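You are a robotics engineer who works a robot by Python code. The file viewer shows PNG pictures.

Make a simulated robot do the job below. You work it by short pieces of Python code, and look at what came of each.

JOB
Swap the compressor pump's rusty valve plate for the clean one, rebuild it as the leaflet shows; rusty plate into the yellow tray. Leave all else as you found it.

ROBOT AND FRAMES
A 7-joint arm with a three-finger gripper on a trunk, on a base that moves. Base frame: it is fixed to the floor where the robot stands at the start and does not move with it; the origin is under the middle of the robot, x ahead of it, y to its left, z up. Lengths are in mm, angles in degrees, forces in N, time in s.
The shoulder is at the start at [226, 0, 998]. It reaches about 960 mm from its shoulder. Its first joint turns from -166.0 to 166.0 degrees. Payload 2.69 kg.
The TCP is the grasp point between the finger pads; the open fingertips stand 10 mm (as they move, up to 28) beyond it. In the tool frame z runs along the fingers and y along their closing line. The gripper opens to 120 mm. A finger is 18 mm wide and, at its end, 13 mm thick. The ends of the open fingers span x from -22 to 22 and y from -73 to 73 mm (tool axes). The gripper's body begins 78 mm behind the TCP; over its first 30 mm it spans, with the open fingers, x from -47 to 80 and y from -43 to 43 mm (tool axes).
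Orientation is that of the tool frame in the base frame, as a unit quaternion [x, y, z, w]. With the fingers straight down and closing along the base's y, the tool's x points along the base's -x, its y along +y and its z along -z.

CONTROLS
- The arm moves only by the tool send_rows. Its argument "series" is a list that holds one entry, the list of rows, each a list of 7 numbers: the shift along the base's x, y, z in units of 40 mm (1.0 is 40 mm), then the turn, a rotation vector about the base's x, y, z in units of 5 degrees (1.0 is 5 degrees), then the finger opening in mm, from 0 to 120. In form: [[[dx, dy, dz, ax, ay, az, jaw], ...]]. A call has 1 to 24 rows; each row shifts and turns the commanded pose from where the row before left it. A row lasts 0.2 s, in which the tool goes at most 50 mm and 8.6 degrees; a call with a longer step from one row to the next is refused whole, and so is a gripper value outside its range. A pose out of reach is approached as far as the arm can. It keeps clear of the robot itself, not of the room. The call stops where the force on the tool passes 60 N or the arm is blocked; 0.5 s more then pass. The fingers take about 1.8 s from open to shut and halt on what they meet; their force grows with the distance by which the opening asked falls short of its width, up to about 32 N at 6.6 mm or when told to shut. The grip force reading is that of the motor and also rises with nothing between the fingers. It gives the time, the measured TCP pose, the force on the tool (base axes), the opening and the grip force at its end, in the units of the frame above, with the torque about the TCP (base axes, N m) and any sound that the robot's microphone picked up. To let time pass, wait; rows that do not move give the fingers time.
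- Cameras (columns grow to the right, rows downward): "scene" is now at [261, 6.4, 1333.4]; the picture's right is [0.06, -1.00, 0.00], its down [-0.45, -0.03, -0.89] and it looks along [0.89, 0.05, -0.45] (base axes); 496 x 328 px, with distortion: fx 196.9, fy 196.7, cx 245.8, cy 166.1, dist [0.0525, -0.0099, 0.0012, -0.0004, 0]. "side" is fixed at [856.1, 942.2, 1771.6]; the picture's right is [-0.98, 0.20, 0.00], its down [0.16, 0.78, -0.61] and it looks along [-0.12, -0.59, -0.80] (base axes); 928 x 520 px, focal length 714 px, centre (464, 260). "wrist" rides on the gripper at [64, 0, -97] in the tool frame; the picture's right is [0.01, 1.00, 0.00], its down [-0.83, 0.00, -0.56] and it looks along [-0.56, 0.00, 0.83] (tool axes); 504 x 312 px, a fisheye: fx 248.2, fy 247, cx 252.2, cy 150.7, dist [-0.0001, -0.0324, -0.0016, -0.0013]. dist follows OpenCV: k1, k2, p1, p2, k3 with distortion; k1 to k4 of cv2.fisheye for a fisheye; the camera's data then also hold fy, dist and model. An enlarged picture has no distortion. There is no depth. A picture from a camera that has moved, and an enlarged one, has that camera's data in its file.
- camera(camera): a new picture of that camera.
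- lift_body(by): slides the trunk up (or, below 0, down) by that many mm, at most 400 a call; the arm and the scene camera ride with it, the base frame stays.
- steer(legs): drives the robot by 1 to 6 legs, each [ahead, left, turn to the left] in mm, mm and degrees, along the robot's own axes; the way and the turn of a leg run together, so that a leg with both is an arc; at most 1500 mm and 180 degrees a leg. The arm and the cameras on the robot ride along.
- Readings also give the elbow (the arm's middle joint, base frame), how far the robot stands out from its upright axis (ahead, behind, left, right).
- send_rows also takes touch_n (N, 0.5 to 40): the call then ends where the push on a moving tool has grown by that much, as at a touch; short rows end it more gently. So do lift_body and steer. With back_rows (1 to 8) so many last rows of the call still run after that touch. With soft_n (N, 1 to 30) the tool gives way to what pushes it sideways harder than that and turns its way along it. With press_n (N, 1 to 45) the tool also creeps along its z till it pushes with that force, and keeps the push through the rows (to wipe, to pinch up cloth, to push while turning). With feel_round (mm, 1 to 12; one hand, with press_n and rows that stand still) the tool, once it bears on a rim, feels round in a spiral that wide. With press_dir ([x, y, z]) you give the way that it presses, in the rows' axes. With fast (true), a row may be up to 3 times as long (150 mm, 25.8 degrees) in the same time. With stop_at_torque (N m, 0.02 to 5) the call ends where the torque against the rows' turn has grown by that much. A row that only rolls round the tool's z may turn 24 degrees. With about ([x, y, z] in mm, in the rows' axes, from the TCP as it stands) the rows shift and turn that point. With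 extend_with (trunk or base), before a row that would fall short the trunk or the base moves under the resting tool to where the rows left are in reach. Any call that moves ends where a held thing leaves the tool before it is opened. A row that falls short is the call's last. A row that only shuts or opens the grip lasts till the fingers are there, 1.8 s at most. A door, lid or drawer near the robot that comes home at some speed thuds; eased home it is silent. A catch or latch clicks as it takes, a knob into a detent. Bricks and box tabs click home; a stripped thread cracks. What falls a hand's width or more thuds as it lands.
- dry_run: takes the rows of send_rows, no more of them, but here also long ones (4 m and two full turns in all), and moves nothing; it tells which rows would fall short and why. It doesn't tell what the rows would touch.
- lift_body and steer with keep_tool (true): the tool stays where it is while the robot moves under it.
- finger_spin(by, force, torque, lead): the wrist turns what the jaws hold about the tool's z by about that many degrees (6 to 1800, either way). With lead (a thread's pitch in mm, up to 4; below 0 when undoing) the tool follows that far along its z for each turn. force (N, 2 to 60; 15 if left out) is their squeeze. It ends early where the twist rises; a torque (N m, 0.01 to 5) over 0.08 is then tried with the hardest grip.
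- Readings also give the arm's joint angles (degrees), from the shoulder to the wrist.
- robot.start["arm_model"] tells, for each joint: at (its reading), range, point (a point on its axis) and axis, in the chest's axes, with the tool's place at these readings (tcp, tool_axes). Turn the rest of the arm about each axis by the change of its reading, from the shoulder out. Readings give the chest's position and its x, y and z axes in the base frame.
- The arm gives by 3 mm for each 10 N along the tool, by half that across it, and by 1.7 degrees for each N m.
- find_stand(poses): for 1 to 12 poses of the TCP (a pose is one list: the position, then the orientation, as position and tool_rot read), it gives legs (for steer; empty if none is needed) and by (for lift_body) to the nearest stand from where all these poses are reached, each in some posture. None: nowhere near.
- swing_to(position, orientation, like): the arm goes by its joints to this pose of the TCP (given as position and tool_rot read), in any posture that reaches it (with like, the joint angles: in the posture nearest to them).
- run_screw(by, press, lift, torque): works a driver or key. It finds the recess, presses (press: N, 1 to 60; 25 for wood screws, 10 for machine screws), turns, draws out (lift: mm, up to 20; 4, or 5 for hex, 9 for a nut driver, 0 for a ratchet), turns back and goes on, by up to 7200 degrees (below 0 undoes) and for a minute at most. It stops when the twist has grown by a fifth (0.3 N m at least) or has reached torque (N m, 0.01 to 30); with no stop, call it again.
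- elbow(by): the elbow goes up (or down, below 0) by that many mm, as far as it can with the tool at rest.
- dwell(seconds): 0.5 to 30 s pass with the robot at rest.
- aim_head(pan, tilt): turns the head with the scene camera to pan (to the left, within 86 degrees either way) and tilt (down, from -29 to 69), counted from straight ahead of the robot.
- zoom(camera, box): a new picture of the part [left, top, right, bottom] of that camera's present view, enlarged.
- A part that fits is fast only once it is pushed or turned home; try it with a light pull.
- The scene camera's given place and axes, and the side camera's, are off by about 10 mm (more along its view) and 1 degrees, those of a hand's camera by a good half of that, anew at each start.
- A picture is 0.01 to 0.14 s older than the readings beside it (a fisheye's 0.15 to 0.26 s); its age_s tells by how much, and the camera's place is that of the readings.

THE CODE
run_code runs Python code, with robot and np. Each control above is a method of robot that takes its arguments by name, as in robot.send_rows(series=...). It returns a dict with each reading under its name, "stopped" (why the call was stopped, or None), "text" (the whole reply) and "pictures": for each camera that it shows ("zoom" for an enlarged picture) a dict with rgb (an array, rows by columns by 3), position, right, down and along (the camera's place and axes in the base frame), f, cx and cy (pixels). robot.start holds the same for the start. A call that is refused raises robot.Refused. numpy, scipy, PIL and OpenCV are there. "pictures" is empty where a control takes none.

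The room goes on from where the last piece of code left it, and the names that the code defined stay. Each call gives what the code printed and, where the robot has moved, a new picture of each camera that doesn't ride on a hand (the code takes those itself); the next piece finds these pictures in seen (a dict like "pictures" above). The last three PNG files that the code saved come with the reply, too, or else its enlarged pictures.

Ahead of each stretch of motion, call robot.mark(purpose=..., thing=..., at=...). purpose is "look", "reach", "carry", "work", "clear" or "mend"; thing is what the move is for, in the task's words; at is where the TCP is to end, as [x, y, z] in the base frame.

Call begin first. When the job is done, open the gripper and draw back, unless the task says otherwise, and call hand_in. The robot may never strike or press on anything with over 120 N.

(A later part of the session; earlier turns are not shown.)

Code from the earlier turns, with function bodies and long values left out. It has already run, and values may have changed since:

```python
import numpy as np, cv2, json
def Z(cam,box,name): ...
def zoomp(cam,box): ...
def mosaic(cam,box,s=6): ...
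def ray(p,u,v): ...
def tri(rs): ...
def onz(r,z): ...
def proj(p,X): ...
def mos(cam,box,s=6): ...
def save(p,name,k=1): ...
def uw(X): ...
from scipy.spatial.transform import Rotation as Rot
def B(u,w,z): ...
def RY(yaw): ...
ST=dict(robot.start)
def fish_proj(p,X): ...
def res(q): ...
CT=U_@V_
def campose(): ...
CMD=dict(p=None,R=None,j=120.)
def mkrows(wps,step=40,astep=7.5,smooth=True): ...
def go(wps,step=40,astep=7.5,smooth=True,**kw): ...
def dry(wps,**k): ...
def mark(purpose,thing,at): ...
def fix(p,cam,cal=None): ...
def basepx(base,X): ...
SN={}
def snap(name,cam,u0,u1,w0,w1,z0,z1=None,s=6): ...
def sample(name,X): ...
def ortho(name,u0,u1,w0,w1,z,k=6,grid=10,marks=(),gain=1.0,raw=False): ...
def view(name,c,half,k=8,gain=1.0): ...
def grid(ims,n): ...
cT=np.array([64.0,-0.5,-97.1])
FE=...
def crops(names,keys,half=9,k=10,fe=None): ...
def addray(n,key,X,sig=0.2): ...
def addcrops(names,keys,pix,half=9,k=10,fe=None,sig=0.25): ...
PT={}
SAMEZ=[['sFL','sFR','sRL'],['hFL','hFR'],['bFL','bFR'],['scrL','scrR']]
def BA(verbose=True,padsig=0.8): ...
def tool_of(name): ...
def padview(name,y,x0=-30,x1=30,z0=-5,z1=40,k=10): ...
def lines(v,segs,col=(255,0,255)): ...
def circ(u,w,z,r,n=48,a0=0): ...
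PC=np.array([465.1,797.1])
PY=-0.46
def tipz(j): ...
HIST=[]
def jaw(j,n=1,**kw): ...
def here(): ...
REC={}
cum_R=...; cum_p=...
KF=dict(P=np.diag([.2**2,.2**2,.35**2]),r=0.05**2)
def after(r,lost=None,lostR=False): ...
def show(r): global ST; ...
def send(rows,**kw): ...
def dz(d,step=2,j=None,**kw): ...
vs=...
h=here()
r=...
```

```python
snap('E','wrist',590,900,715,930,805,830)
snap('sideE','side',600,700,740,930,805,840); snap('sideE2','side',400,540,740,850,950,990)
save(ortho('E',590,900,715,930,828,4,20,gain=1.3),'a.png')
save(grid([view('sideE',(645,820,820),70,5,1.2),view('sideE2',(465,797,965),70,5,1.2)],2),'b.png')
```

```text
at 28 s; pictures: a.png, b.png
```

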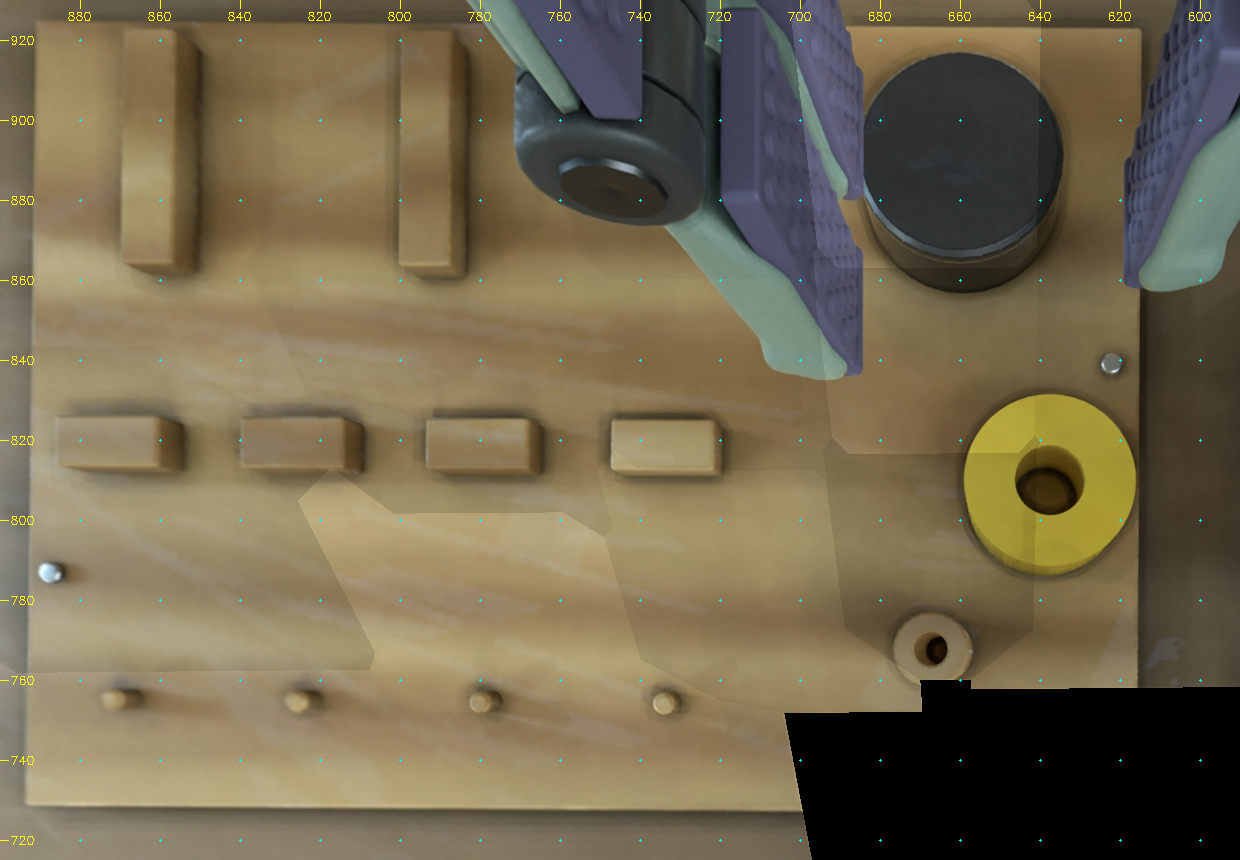

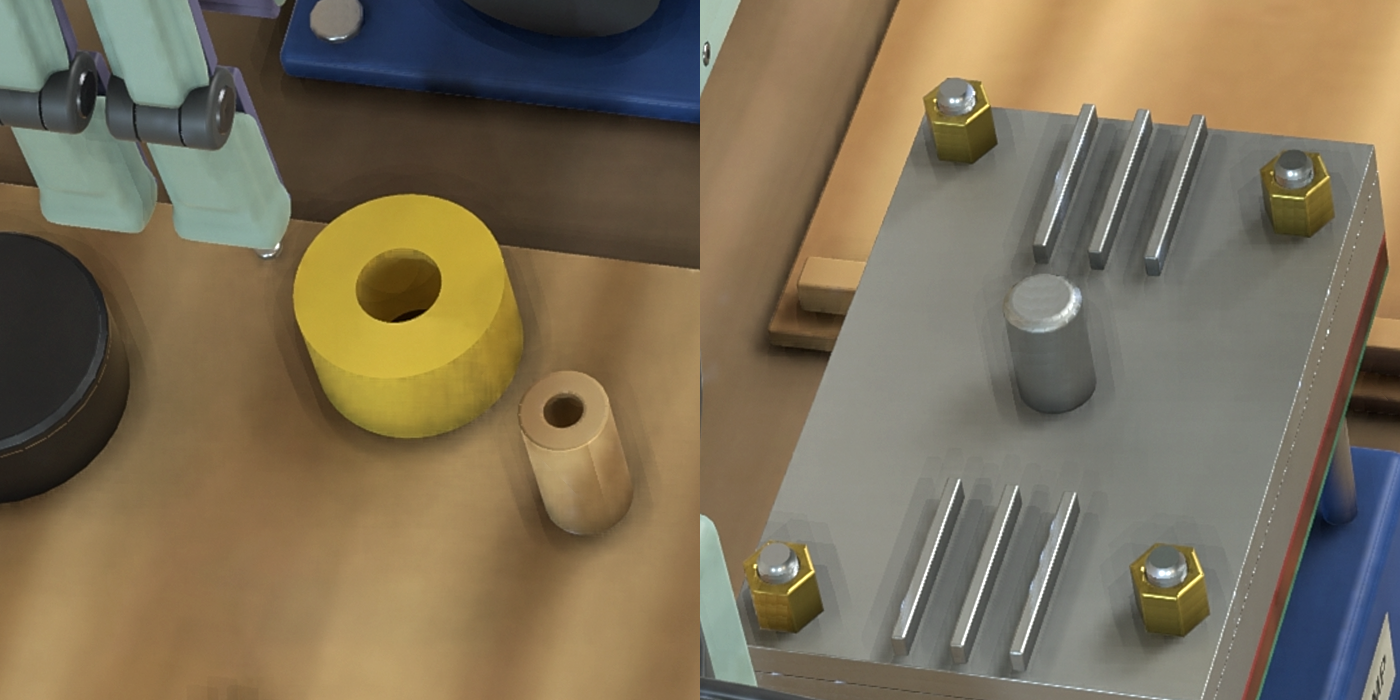

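```python
FE.update({k:tuple(v) for k,v in PT.items()})
FE.update(peg1=(742,755,813),peg2=(792,755.5,813),peg3=(842,756,813),peg4=(892,756.5,813),b1=(755,831,812),b4=(905,832.5,812),L1=(811,869,815),L2=(886,870,815),scr2=(911,789,807.7))
ks=['peg1','peg2','peg3','peg4','b1','b4','L1','L2','scr2','scrL']
save(crops(['A','D','E','side0'],ks,half=9,k=10),'a.png')
def hexa(u,w,z,a0=90,af=13): return circ(u,w,z,af/np.sqrt(3),6,a0)
vs=[]
for n in('B','sideE2','sceneD'):
    u,w=PT['sFL'][:2]
    vs.append(lines(view(n,(u,w+10,960),24,12,1.3),[hexa(u,w,954.4),hexa(u,w,965.4),circ(u,w,970.1,2.6),[(538,784.2,959.4),(498,783.9,959.4)],[(538,784.2,954.4),(498,783.9,954.4)]]))
save(grid(vs,3),'b.png')
```

```text
at 28 s; pictures: a.png, b.png
```

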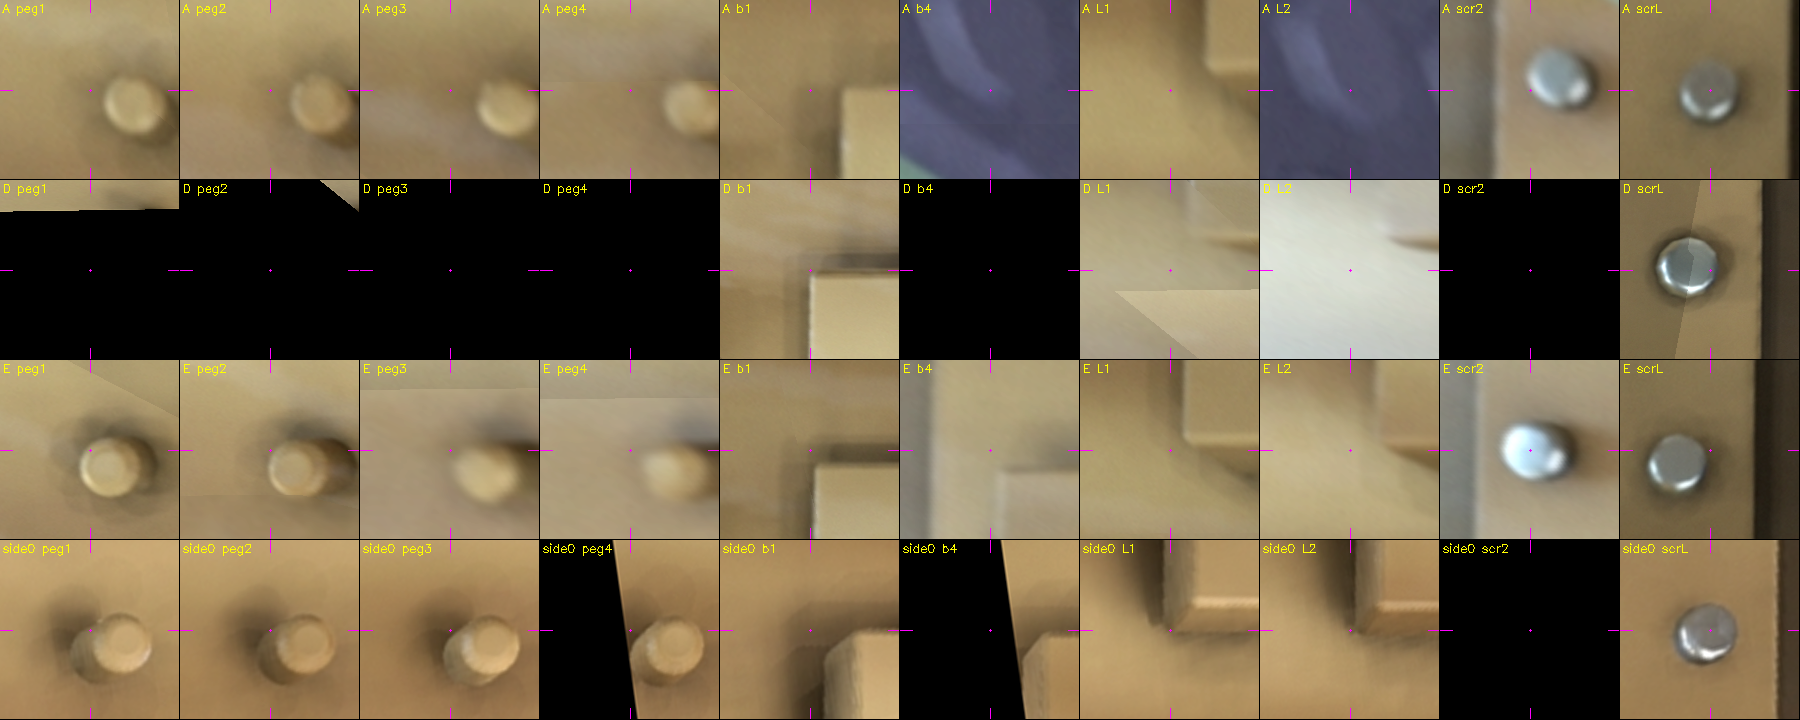

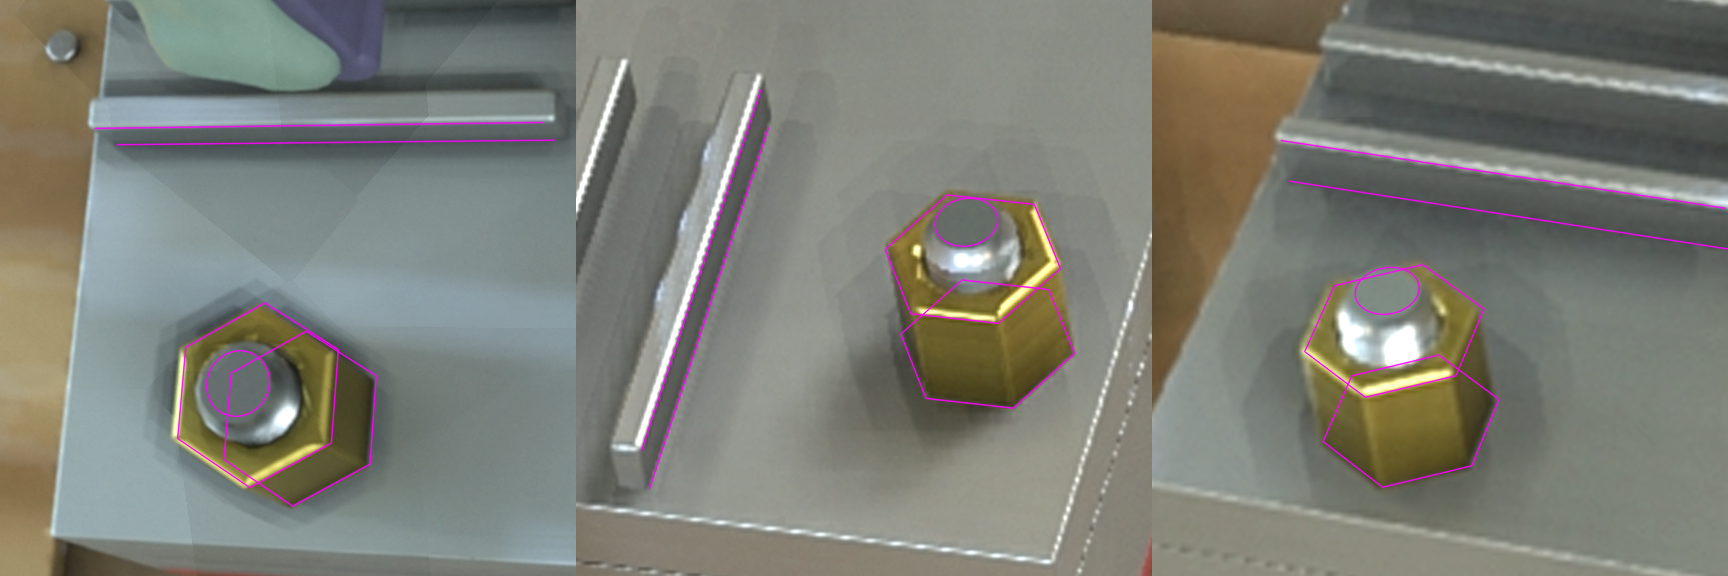

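```python
addcrops(['A','D','E','side0'],ks,[(131,104),(317,103),(505,106),(689,105),(842,88),(1206,73),(1557,74),(1710,90),
(810,275),(1688,266),(108,467),(294,468),(481,473),(668,473),(815,464),(998,472),(1184,443),(1377,445),(1527,449),(1677,461),
(124,640),(308,640),(493,643),(679,644),(852,630),(1192,600),(1378,604)],sig=0.3)
def setpose(name,P,R):
    S=SN[name]; C=R.as_matrix()@CT
    for p in [S['base']]+S['tiles']:
        p['position']=P+R.apply(cT); p['right'],p['down'],p['along']=C[:,0],C[:,1],C[:,2]
off=Rot.from_rotvec(B(0.15,-0.12,-0.06),degrees=True)
setpose('A',B(609.5,690.6,1090.3),off*RY(0)); setpose('B',B(462.1,792.6,1032.3),off*RY(0))
for n in 'DE': setpose(n,*SN[n]['cmd'])
_snap=snap
def snap(name,cam,*a,**k):
    if cam=='wrist' and name in SN and SN[name]['t']==ST['time_s']:
        old=SN.pop(name); S=_snap(name,cam,*a,**k); S['tiles']=old['tiles']+S['tiles']
    else: SN.pop(name,None); S=_snap(name,cam,*a,**k)
    if cam=='wrist': setpose(name,*S['cmd'])
    return S
SAMEZ+=[['peg1','peg2','peg3','peg4'],['b1','b4'],['L1','L2'],['scrL','scr2']]
BA()
```

```text
wrist [-0.43, 0.77, 0.07, -1.29, -0.58, 4.02]
side [0.05, -0.36, -0.59, -0.18, -2.43, 4.72]
scene [0.58, 0.29, 1.22, -4.12, 2.14, 15.34]
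wrist sd [0.13, 0.11, 0.12, 0.4, 0.4, 0.64] cam in tool [62.25, -1.79, -93.44]
L1 [811.82, 871.57, 812.73] [0.69, 0.72, 1.0]
L2 [886.67, 872.1, 812.74] [0.84, 0.82, 1.0]
b1 [754.36, 830.05, 812.73] [0.6, 0.59, 0.91]
b4 [904.27, 830.22, 812.73] [1.12, 0.85, 0.92]
bFL [563.05, 749.12, 809.33] [0.52, 0.61, 0.95]
bFR [369.61, 748.73, 809.33] [0.78, 0.86, 0.95]
hFL [541.47, 749.12, 953.79] [0.45, 0.51, 0.81]
hFR [390.61, 748.67, 953.79] [0.64, 0.7, 0.81]
peg1 [740.61, 753.4, 811.28] [0.6, 0.6, 0.95]
peg2 [790.51, 753.67, 811.27] [0.68, 0.64, 0.95]
peg3 [840.31, 753.58, 811.28] [0.76, 0.7, 0.95]
peg4 [890.22, 753.83, 811.3] [0.86, 0.77, 0.95]
sFL [519.59, 760.11, 969.53] [0.45, 0.52, 0.79]
sFR [412.08, 759.77, 969.5] [0.59, 0.66, 0.8]
sRL [530.42, 836.08, 969.52] [0.47, 0.59, 0.8]
scr2 [912.63, 789.23, 806.9] [1.06, 0.83, 0.94]
scrL [618.77, 847.92, 806.89] [0.47, 0.58, 0.93]
scrR [167.66, 826.56, 806.89] [1.49, 1.27, 0.94]
tube [665.57, 768.22, 839.33] [0.51, 0.55, 0.93]
A [0.09, 0.07, 0.04, 0.54, -0.46, -0.96]
B [-0.06, 0.02, -0.01, 0.32, 0.37, 1.09]
D [0.01, -0.02, -0.02, -0.41, -0.29, 0.03]
E [-0.04, -0.05, -0.01, -0.42, 0.37, -0.05]
rms 0.69 [('A', 'sFR', np.float64(2.0)), ('E', 'scrL', np.float64(1.7)), ('B', 'sFR', np.float64(1.5)), ('side0', 'L1', np.float64(1.4)), ('A', 'scrL', np.float64(1.3))]
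pads [0.8 0.9 0.8 1.  0.4 0.9 0.2 0.8 0.4 0.7 0.7 1.2]
at 28 s; pictures: none, as the robot has not moved
```

```python
PY=-0.25
STUD=dict(FL=np.array([519.6,760.1]),FR=np.array([412.1,759.8]),RL=np.array([530.4,836.1]),RR=np.array([401.0,835.7]))
class Halt(Exception): pass
def ok(r):
    if r['stopped']: raise Halt(r['stopped'])
    return r
mark('reach','front left nut',(*STUD['FL'],988.5))
ok(go([((600,800,1005),PY,24),((*STUD['FL'],1003),PY,24)]))
snap('F','wrist',490,550,735,790,954,985)
def toolmark(name,z):
    P,R=SN[name]['cmd']; a=R.apply([0,0,1.]); return uw(P+a*(z-P[2])/a[2])
m=toolmark('F',969.5); print(m)
save(grid([ortho('F',495,545,735,785,969.5,12,10,marks=[(m[0],m[1],2.6)],gain=1.4),padview('F',-12.0,z0=-10,z1=40),padview('F',12.0,z0=-10,z1=40)],3),'a.png')
```

```text
t30.2 read [519.3, 761.4, 1002.9] F [-0.6, -0.4, 0.1] T [0.01, -0.03, -0.01] g 23.9 0.2 J [39, 110, -58, 124, -55, 103, -86]
    est [519.47, 760.31, 1002.77] rot [-0.02, 0.0, -0.23] resid [-0.4, 0.6, -0.7] [-0.21, 0.01, 0.23]
[519.5 760.3 969.5]
at 30 s; pictures: scene, side, a.png
```

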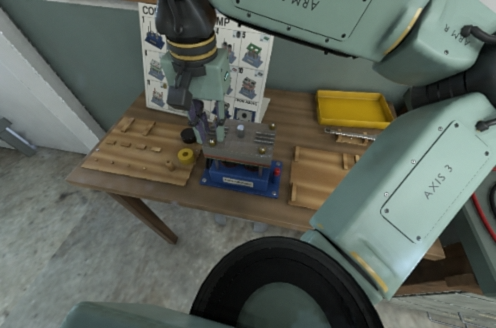

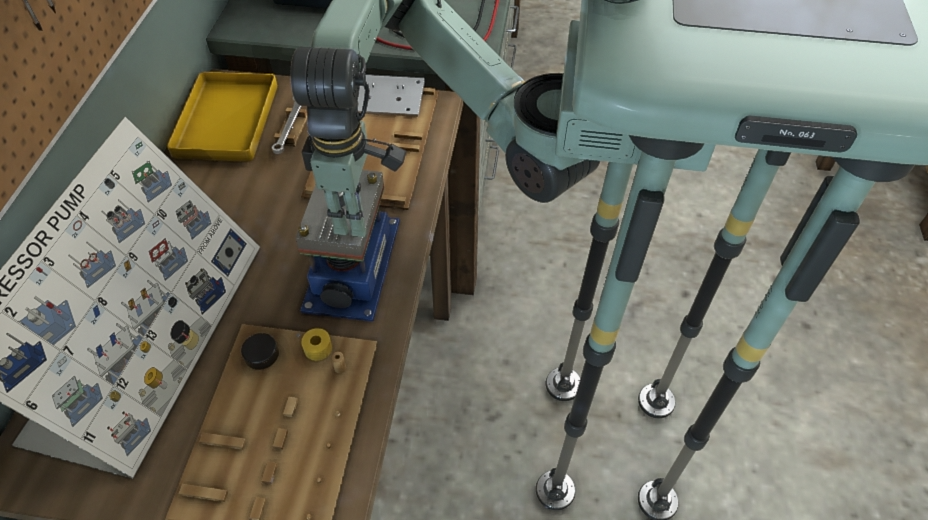

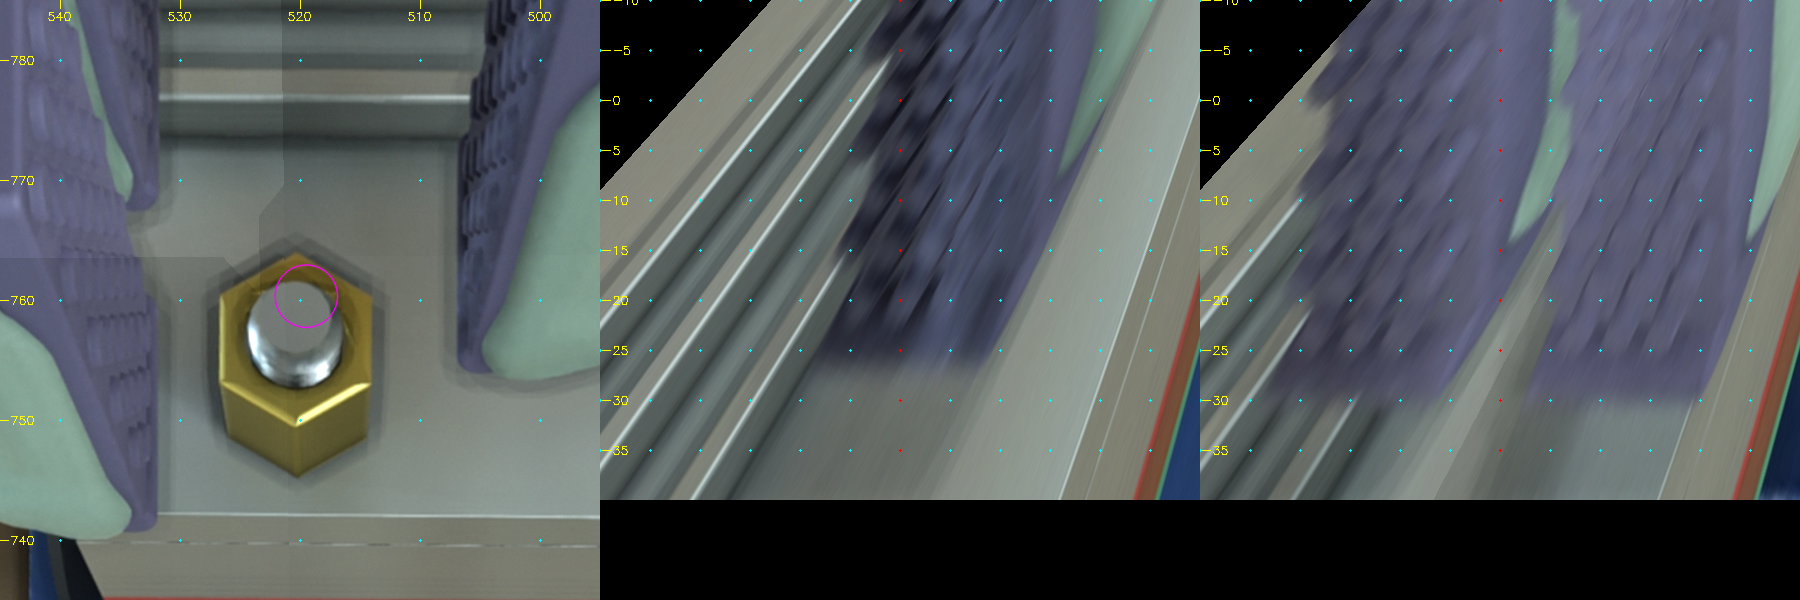

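```python
snap('sideF','side',480,560,720,800,954,1000); snap('sceneF','scene',480,560,720,800,954,1000)
def tipsegs(P,R,j):
    z=tipz(j); o=[]
    for x0,x1,s in((-9,9,-1),(4,22,1),(-22,-4,1)):
        y=s*j/2
        o.append([uw(P+R.apply(q)) for q in[(x0,y,z-10),(x0,y,z),(x1,y,z),(x1,y,z-10)]])
    return o
vs=[]
for n in('F','sideF','sceneF'):
    u,w=STUD['FL']
    vs.append(lines(view(n,(u,w,972),30,10,1.3),[hexa(u,w,953.8),hexa(u,w,965.5),circ(u,w,969.5,2.6)]+tipsegs(CMD['p'],CMD['R'],24)))
save(grid(vs,3),'b.png')
```

```text
at 30 s; pictures: b.png
```

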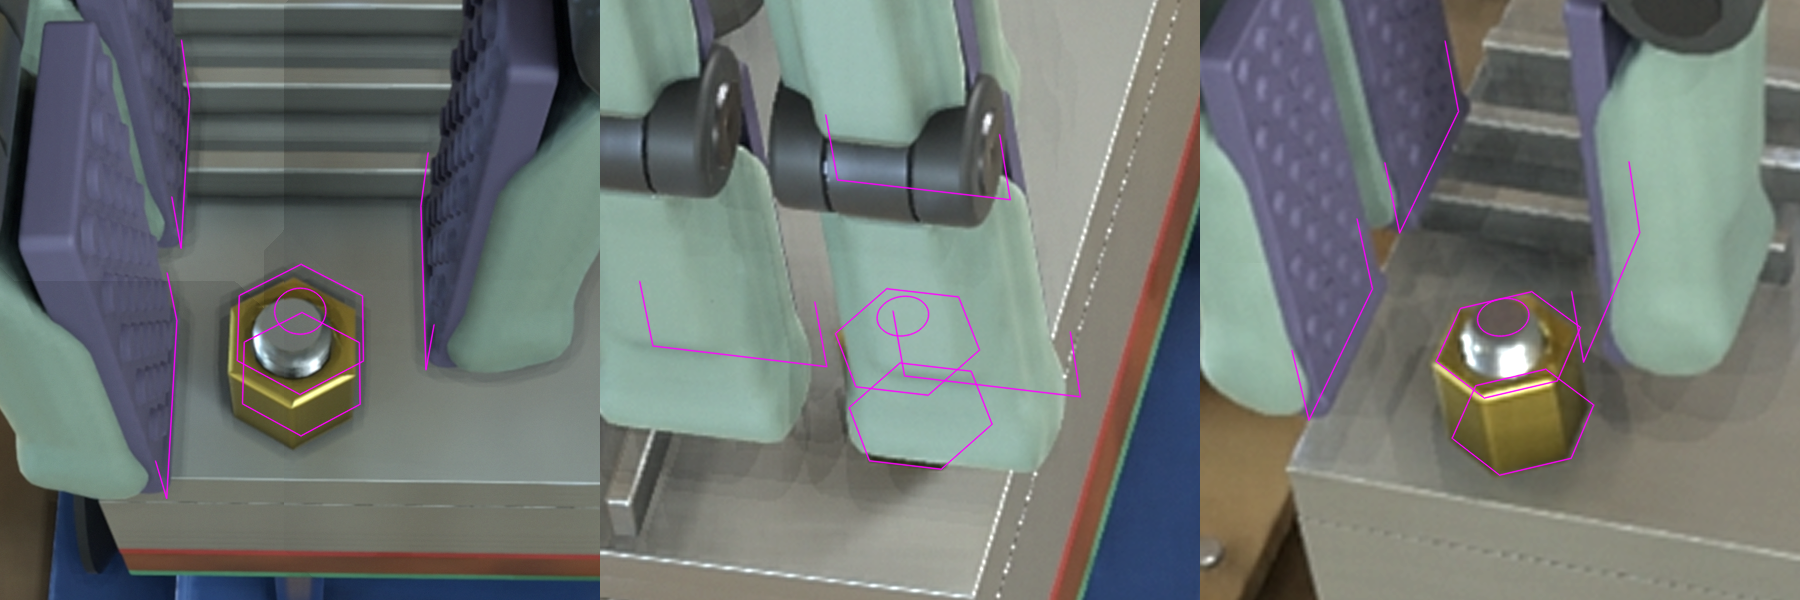

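```python
def nudge(du,dw,dz_=0): CMD['p']=CMD['p']+B(du,dw,dz_)
nudge(-0.9,1.0)
ok(go([((*STUD['FL'],988.8),PY,24)],step=6))
mark('work','front left nut',(*STUD['FL'],990))
def spin(**kw):
    r=robot.finger_spin(**kw); CMD['j']=r['grip_width']
    cp,cR=campose(); 
    ya=((cR*CMD['R'].inv()).as_rotvec()[2]); 
    z0=CMD['R'].apply([0,0,1.]); M=(cR*CMD['R'].inv()).as_matrix(); a=np.arctan2(M[1,0],M[0,0])
    CMD['R']=Rot.from_rotvec([0,0,a])*CMD['R']
    return after(r,np.array([0,0,1.]),True)
r=spin(by=-360,force=30,torque=1.0,lead=-1.25)
```

```text
t31.4 read [519.5, 759.1, 988.3] F [0.2, 0.3, -0.1] T [0.01, 0.03, -0.02] g 23.9 0.0 J [40, 110, -60, 126, -56, 101, -86]
    est [519.6, 759.73, 988.7] rot [-0.01, -0.01, -0.23] resid [-0.0, -1.5, -0.4] [-0.11, -0.07, 0.24]
t61.0 read [519.9, 760.5, 988.7] F [0.0, 0.0, -0.5] T [0.01, -0.06, 0.03] g 19.1 0.1 J [34, 101, -55, 126, -60, 110, -79]
    mean force: [0.03, 0.16, 0.07] | fingers rolled: -360.0 | strokes: 3
    est [519.68, 759.75, 989.47] rot [-0.02, -0.0, -0.82] resid [0.4, 0.1, 0.8] [-0.11, 0.07, 0.04]
at 61 s; pictures: scene, side
```

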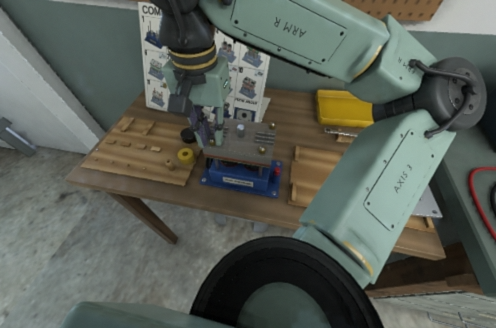

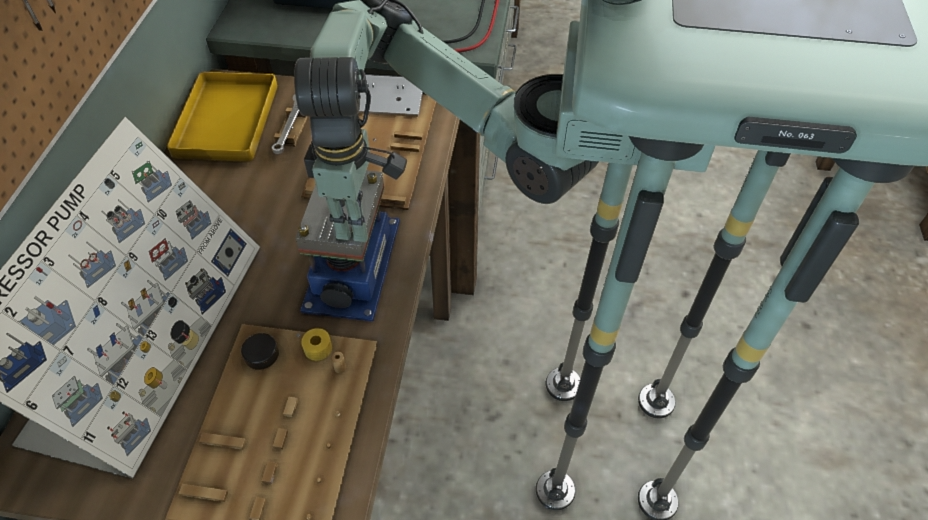

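```python
def nutlook(tag,key,ztop=965.5,cams=('wrist','scene','side'),a0=90):
    u,w=STUD[key]; vs=[]
    for c in cams:
        snap(tag+c,c,u-14,u+14,w-14,w+14,950,985)
        vs.append(lines(view(tag+c,(u,w,964),20,13,1.3),[hexa(u,w,ztop-11.7,a0)[:4] if 0 else hexa(u,w,ztop,a0),circ(u,w,969.5,2.6)]))
    save(grid(vs,len(vs)),'b.png')
nutlook('G','FL')
```

```text
at 61 s; pictures: b.png
```

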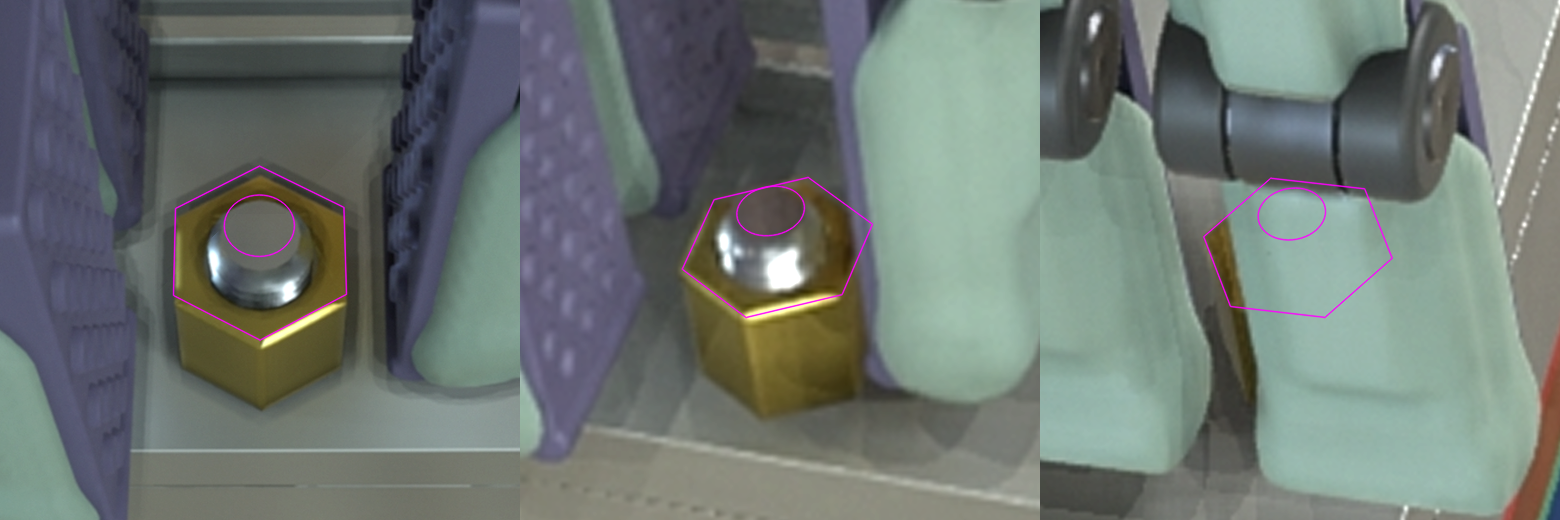

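```python
ims=[ortho('side0',50,260,955,1025,826,8,10,gain=1.2),ortho('B',50,260,955,1025,826,8,10,gain=1.4)]
save(grid(ims,1),'a.png')
print(ST['text'])
```

```text
time_s: 61.0
position: [887.5, 247.1, 988.7]
tool_rot: [0.17, 0.985, 0.0, 0.001]
wrist_force: [0.0, 0.0, -0.5]
mean force: [0.03, 0.16, 0.07]
torque: [-0.05, 0.03, 0.03]
grip_width: 19.1
grip_force: 0.1
joint angles: [33.7, 100.6, -55.2, 125.5, -59.5, 110.5, -79.1]
elbow: [807.6, -75.5, 1081.9]
trunk travel left (down, up): [-574.0, 39.0]
robot x, y, heading: [360.0, 262.3, -19.3]
stands out: [602.0, 306.0, 306.0, 306.0]
chest position: [479.5, 222.4, 996.5]
chest axes: [[0.943, -0.3329, 0.0], [0.3329, 0.943, 0.0], [0.0, 0.0, 1.0]]
head pan, tilt: [13.9, 55.1]
fingers rolled: -360.0
strokes: 3
at 61 s; pictures: a.png
```

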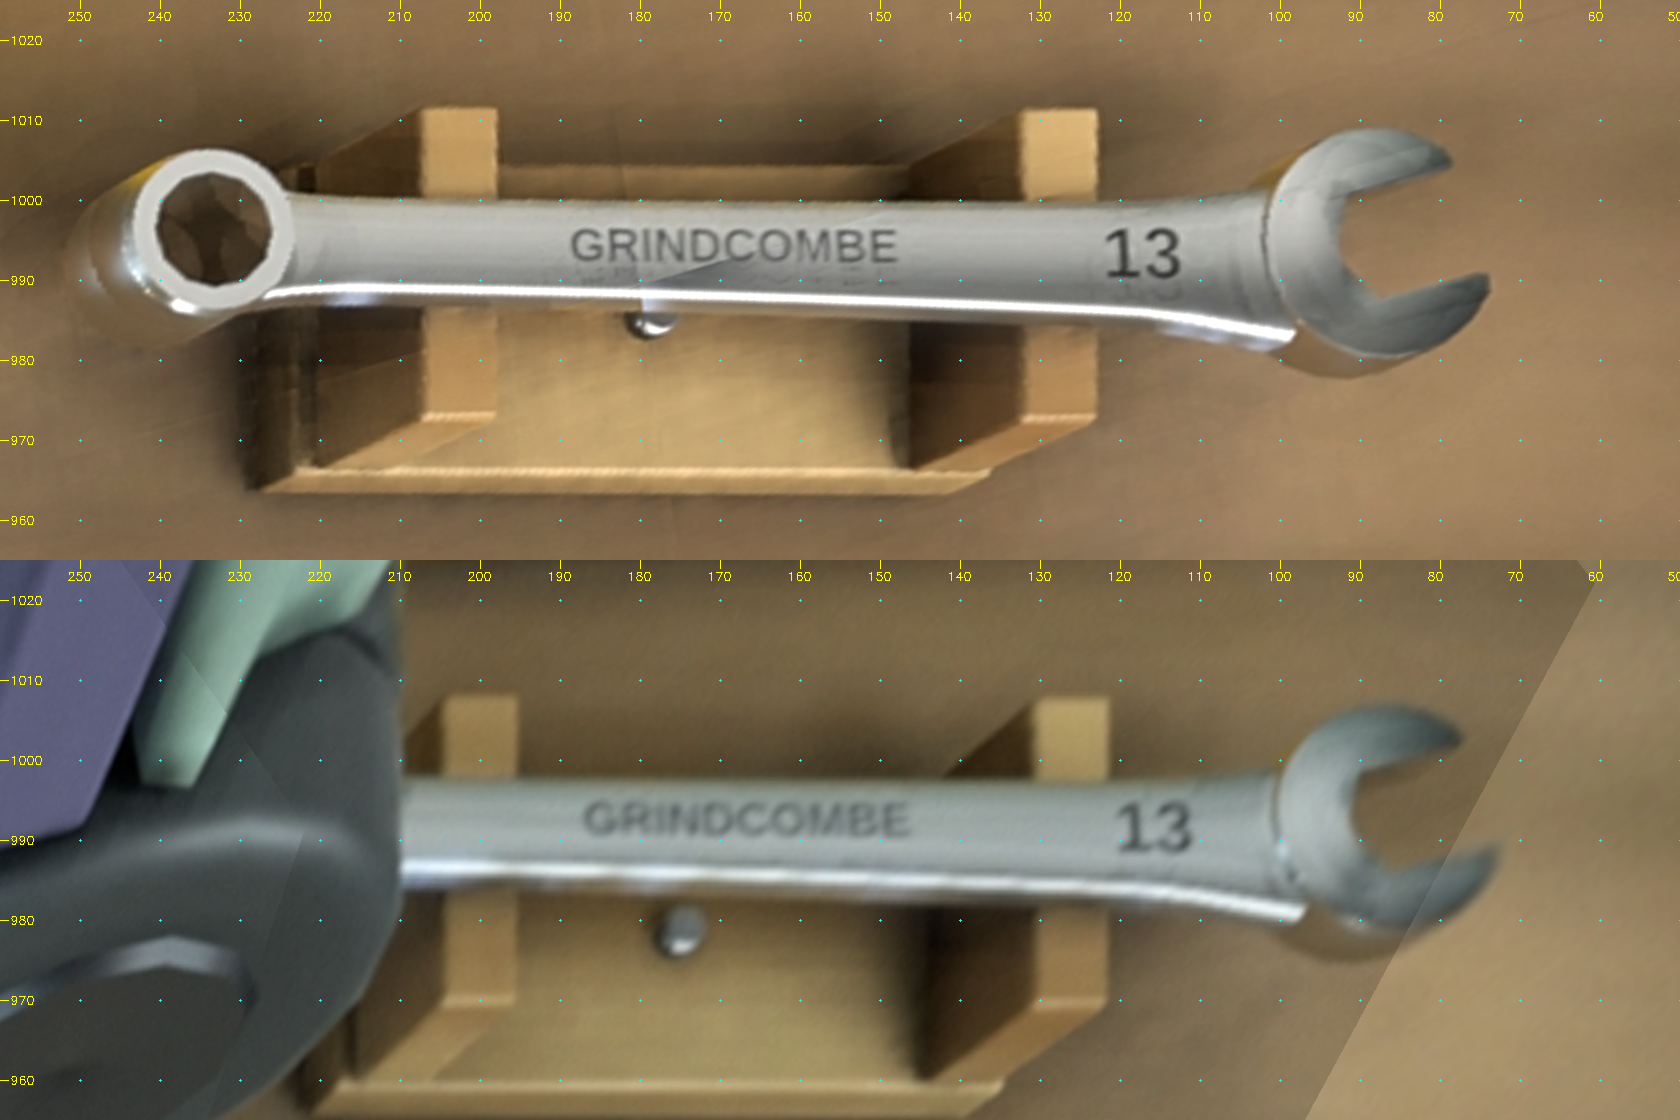

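```python
h=here()
wps=[((h[0],h[1],1018),None,24,15),((330,890,1012),-45,30),((174,993,900),-90,30),((174,993,868),-90,30,16)]
dry(wps)
mark('reach','wrench',(174,993,846))
ok(go(wps))
snap('H','wrist',55,250,955,1030,805,830); snap('H','wrist',-20,260,730,1200,805,830,s=5)
snap('sideH','side',-20,260,730,1030,805,870); snap('sceneH','scene',-20,260,730,1030,805,870)
save(grid([ortho('H',50,260,955,1025,826,8,10,gain=1.4),ortho('sceneH',50,260,955,1025,826,8,10,gain=1.2)],1),'a.png')
```

```text
18 every row is in reach
t64.9 read [174.9, 992.5, 867.2] F [-0.2, 0.3, 0.2] T [0.01, -0.03, 0.0] g 30.5 0.2 J [66, 102, -86, 91, -78, 94, -65]
    est [174.05, 992.95, 867.68] rot [0.01, 0.03, -90.02] resid [0.3, -0.3, -0.6] [-0.08, 0.3, -0.23]
at 65 s; pictures: scene, side, a.png
```

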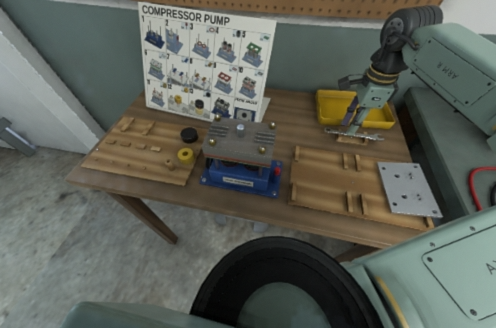

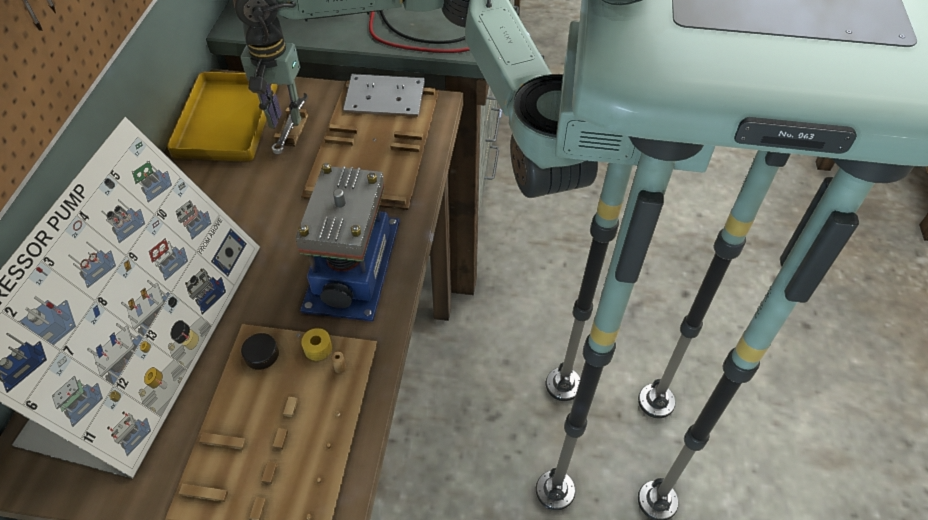

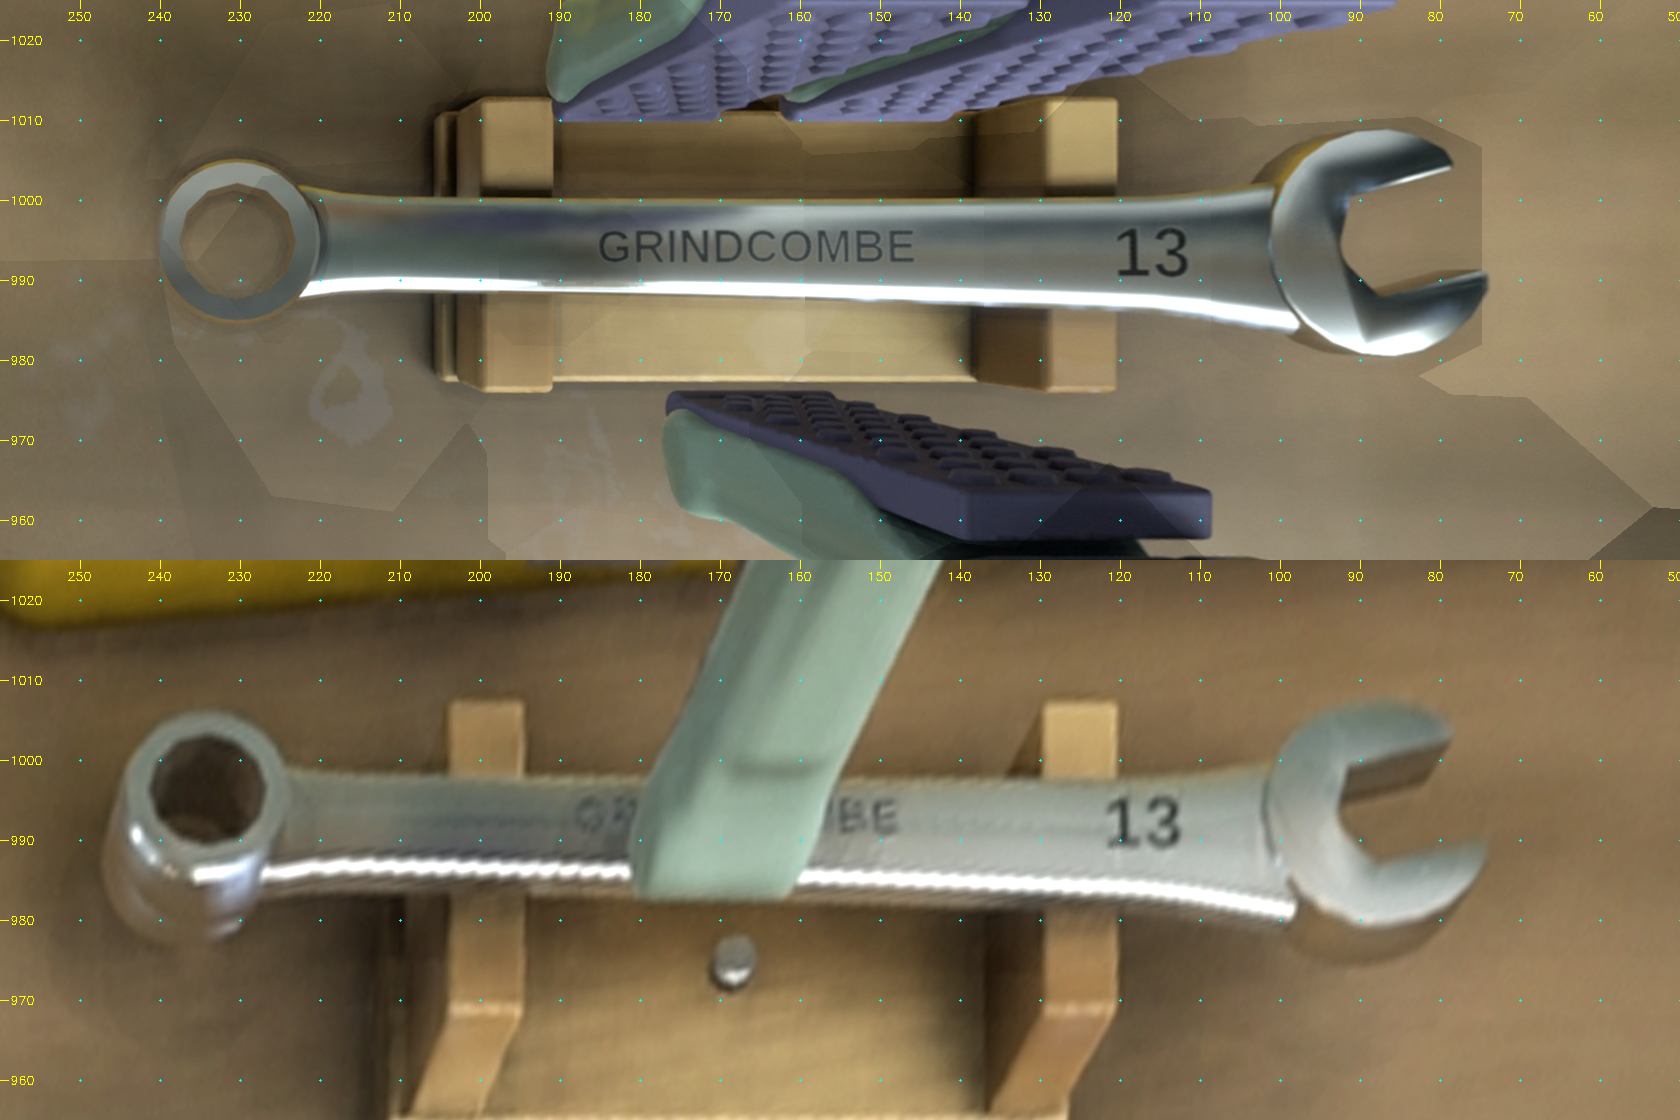

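```python
def addortho(n,pts,u1,w1,z,k,yoff=0,xoff=0,sig=0.25):
    for key,(x,y) in pts.items():
        u=u1-(x-xoff+.5)/k; w=w1-(y-yoff+.5)/k; zz=z(u,w) if callable(z) else z
        FE.setdefault(key,(u,w,zz)); addray(n,key,B(u,w,zz),sig)
addortho('H',dict(ring=(237,240),tipA=(1452,165),tipB=(1488,277),k1F=(553,391),k1R=(553,98),k2F=(1117,391),k2R=(1117,98)),260,1025,826,8)
addortho('side0',dict(ring=(214,228),tipA=(1452,163),tipB=(1490,279),k1F=(497,415),k1R=(498,108),k2F=(1097,418),k2R=(1098,110)),260,1025,826,8)
addortho('B',dict(tipA=(1463,740),tipB=(1500,849),k1F=(515,1003),k1R=(518,697),k2F=(1107,1004),k2R=(1109,698)),260,1025,826,8,560,sig=.5)
addortho('sceneH',dict(ring=(208,787),tipA=(1450,730),tipB=(1487,846),k1F=(523,1009),k1R=(524,702),k2F=(1117,1010),k2R=(1118,703)),260,1025,826,8,560,sig=.4)
SAMEZ+=[['k1F','k1R','k2F','k2R']]
zp=lambda u,w: 817+(90-u)*0.14
save(grid([ortho(n,-15,115,735,915,zp,4.5,10,gain=g) for n,g in(('H',1.3),('side0',1.1),('sceneH',1.1))],3),'a.png')
save(grid([ortho(n,130,345,715,935,815,2.8,20,gain=g) for n,g in(('B',1.3),('side0',1.1),('sceneB',1.1))],3),'b.png')
```

```text
at 65 s; pictures: a.png, b.png
```

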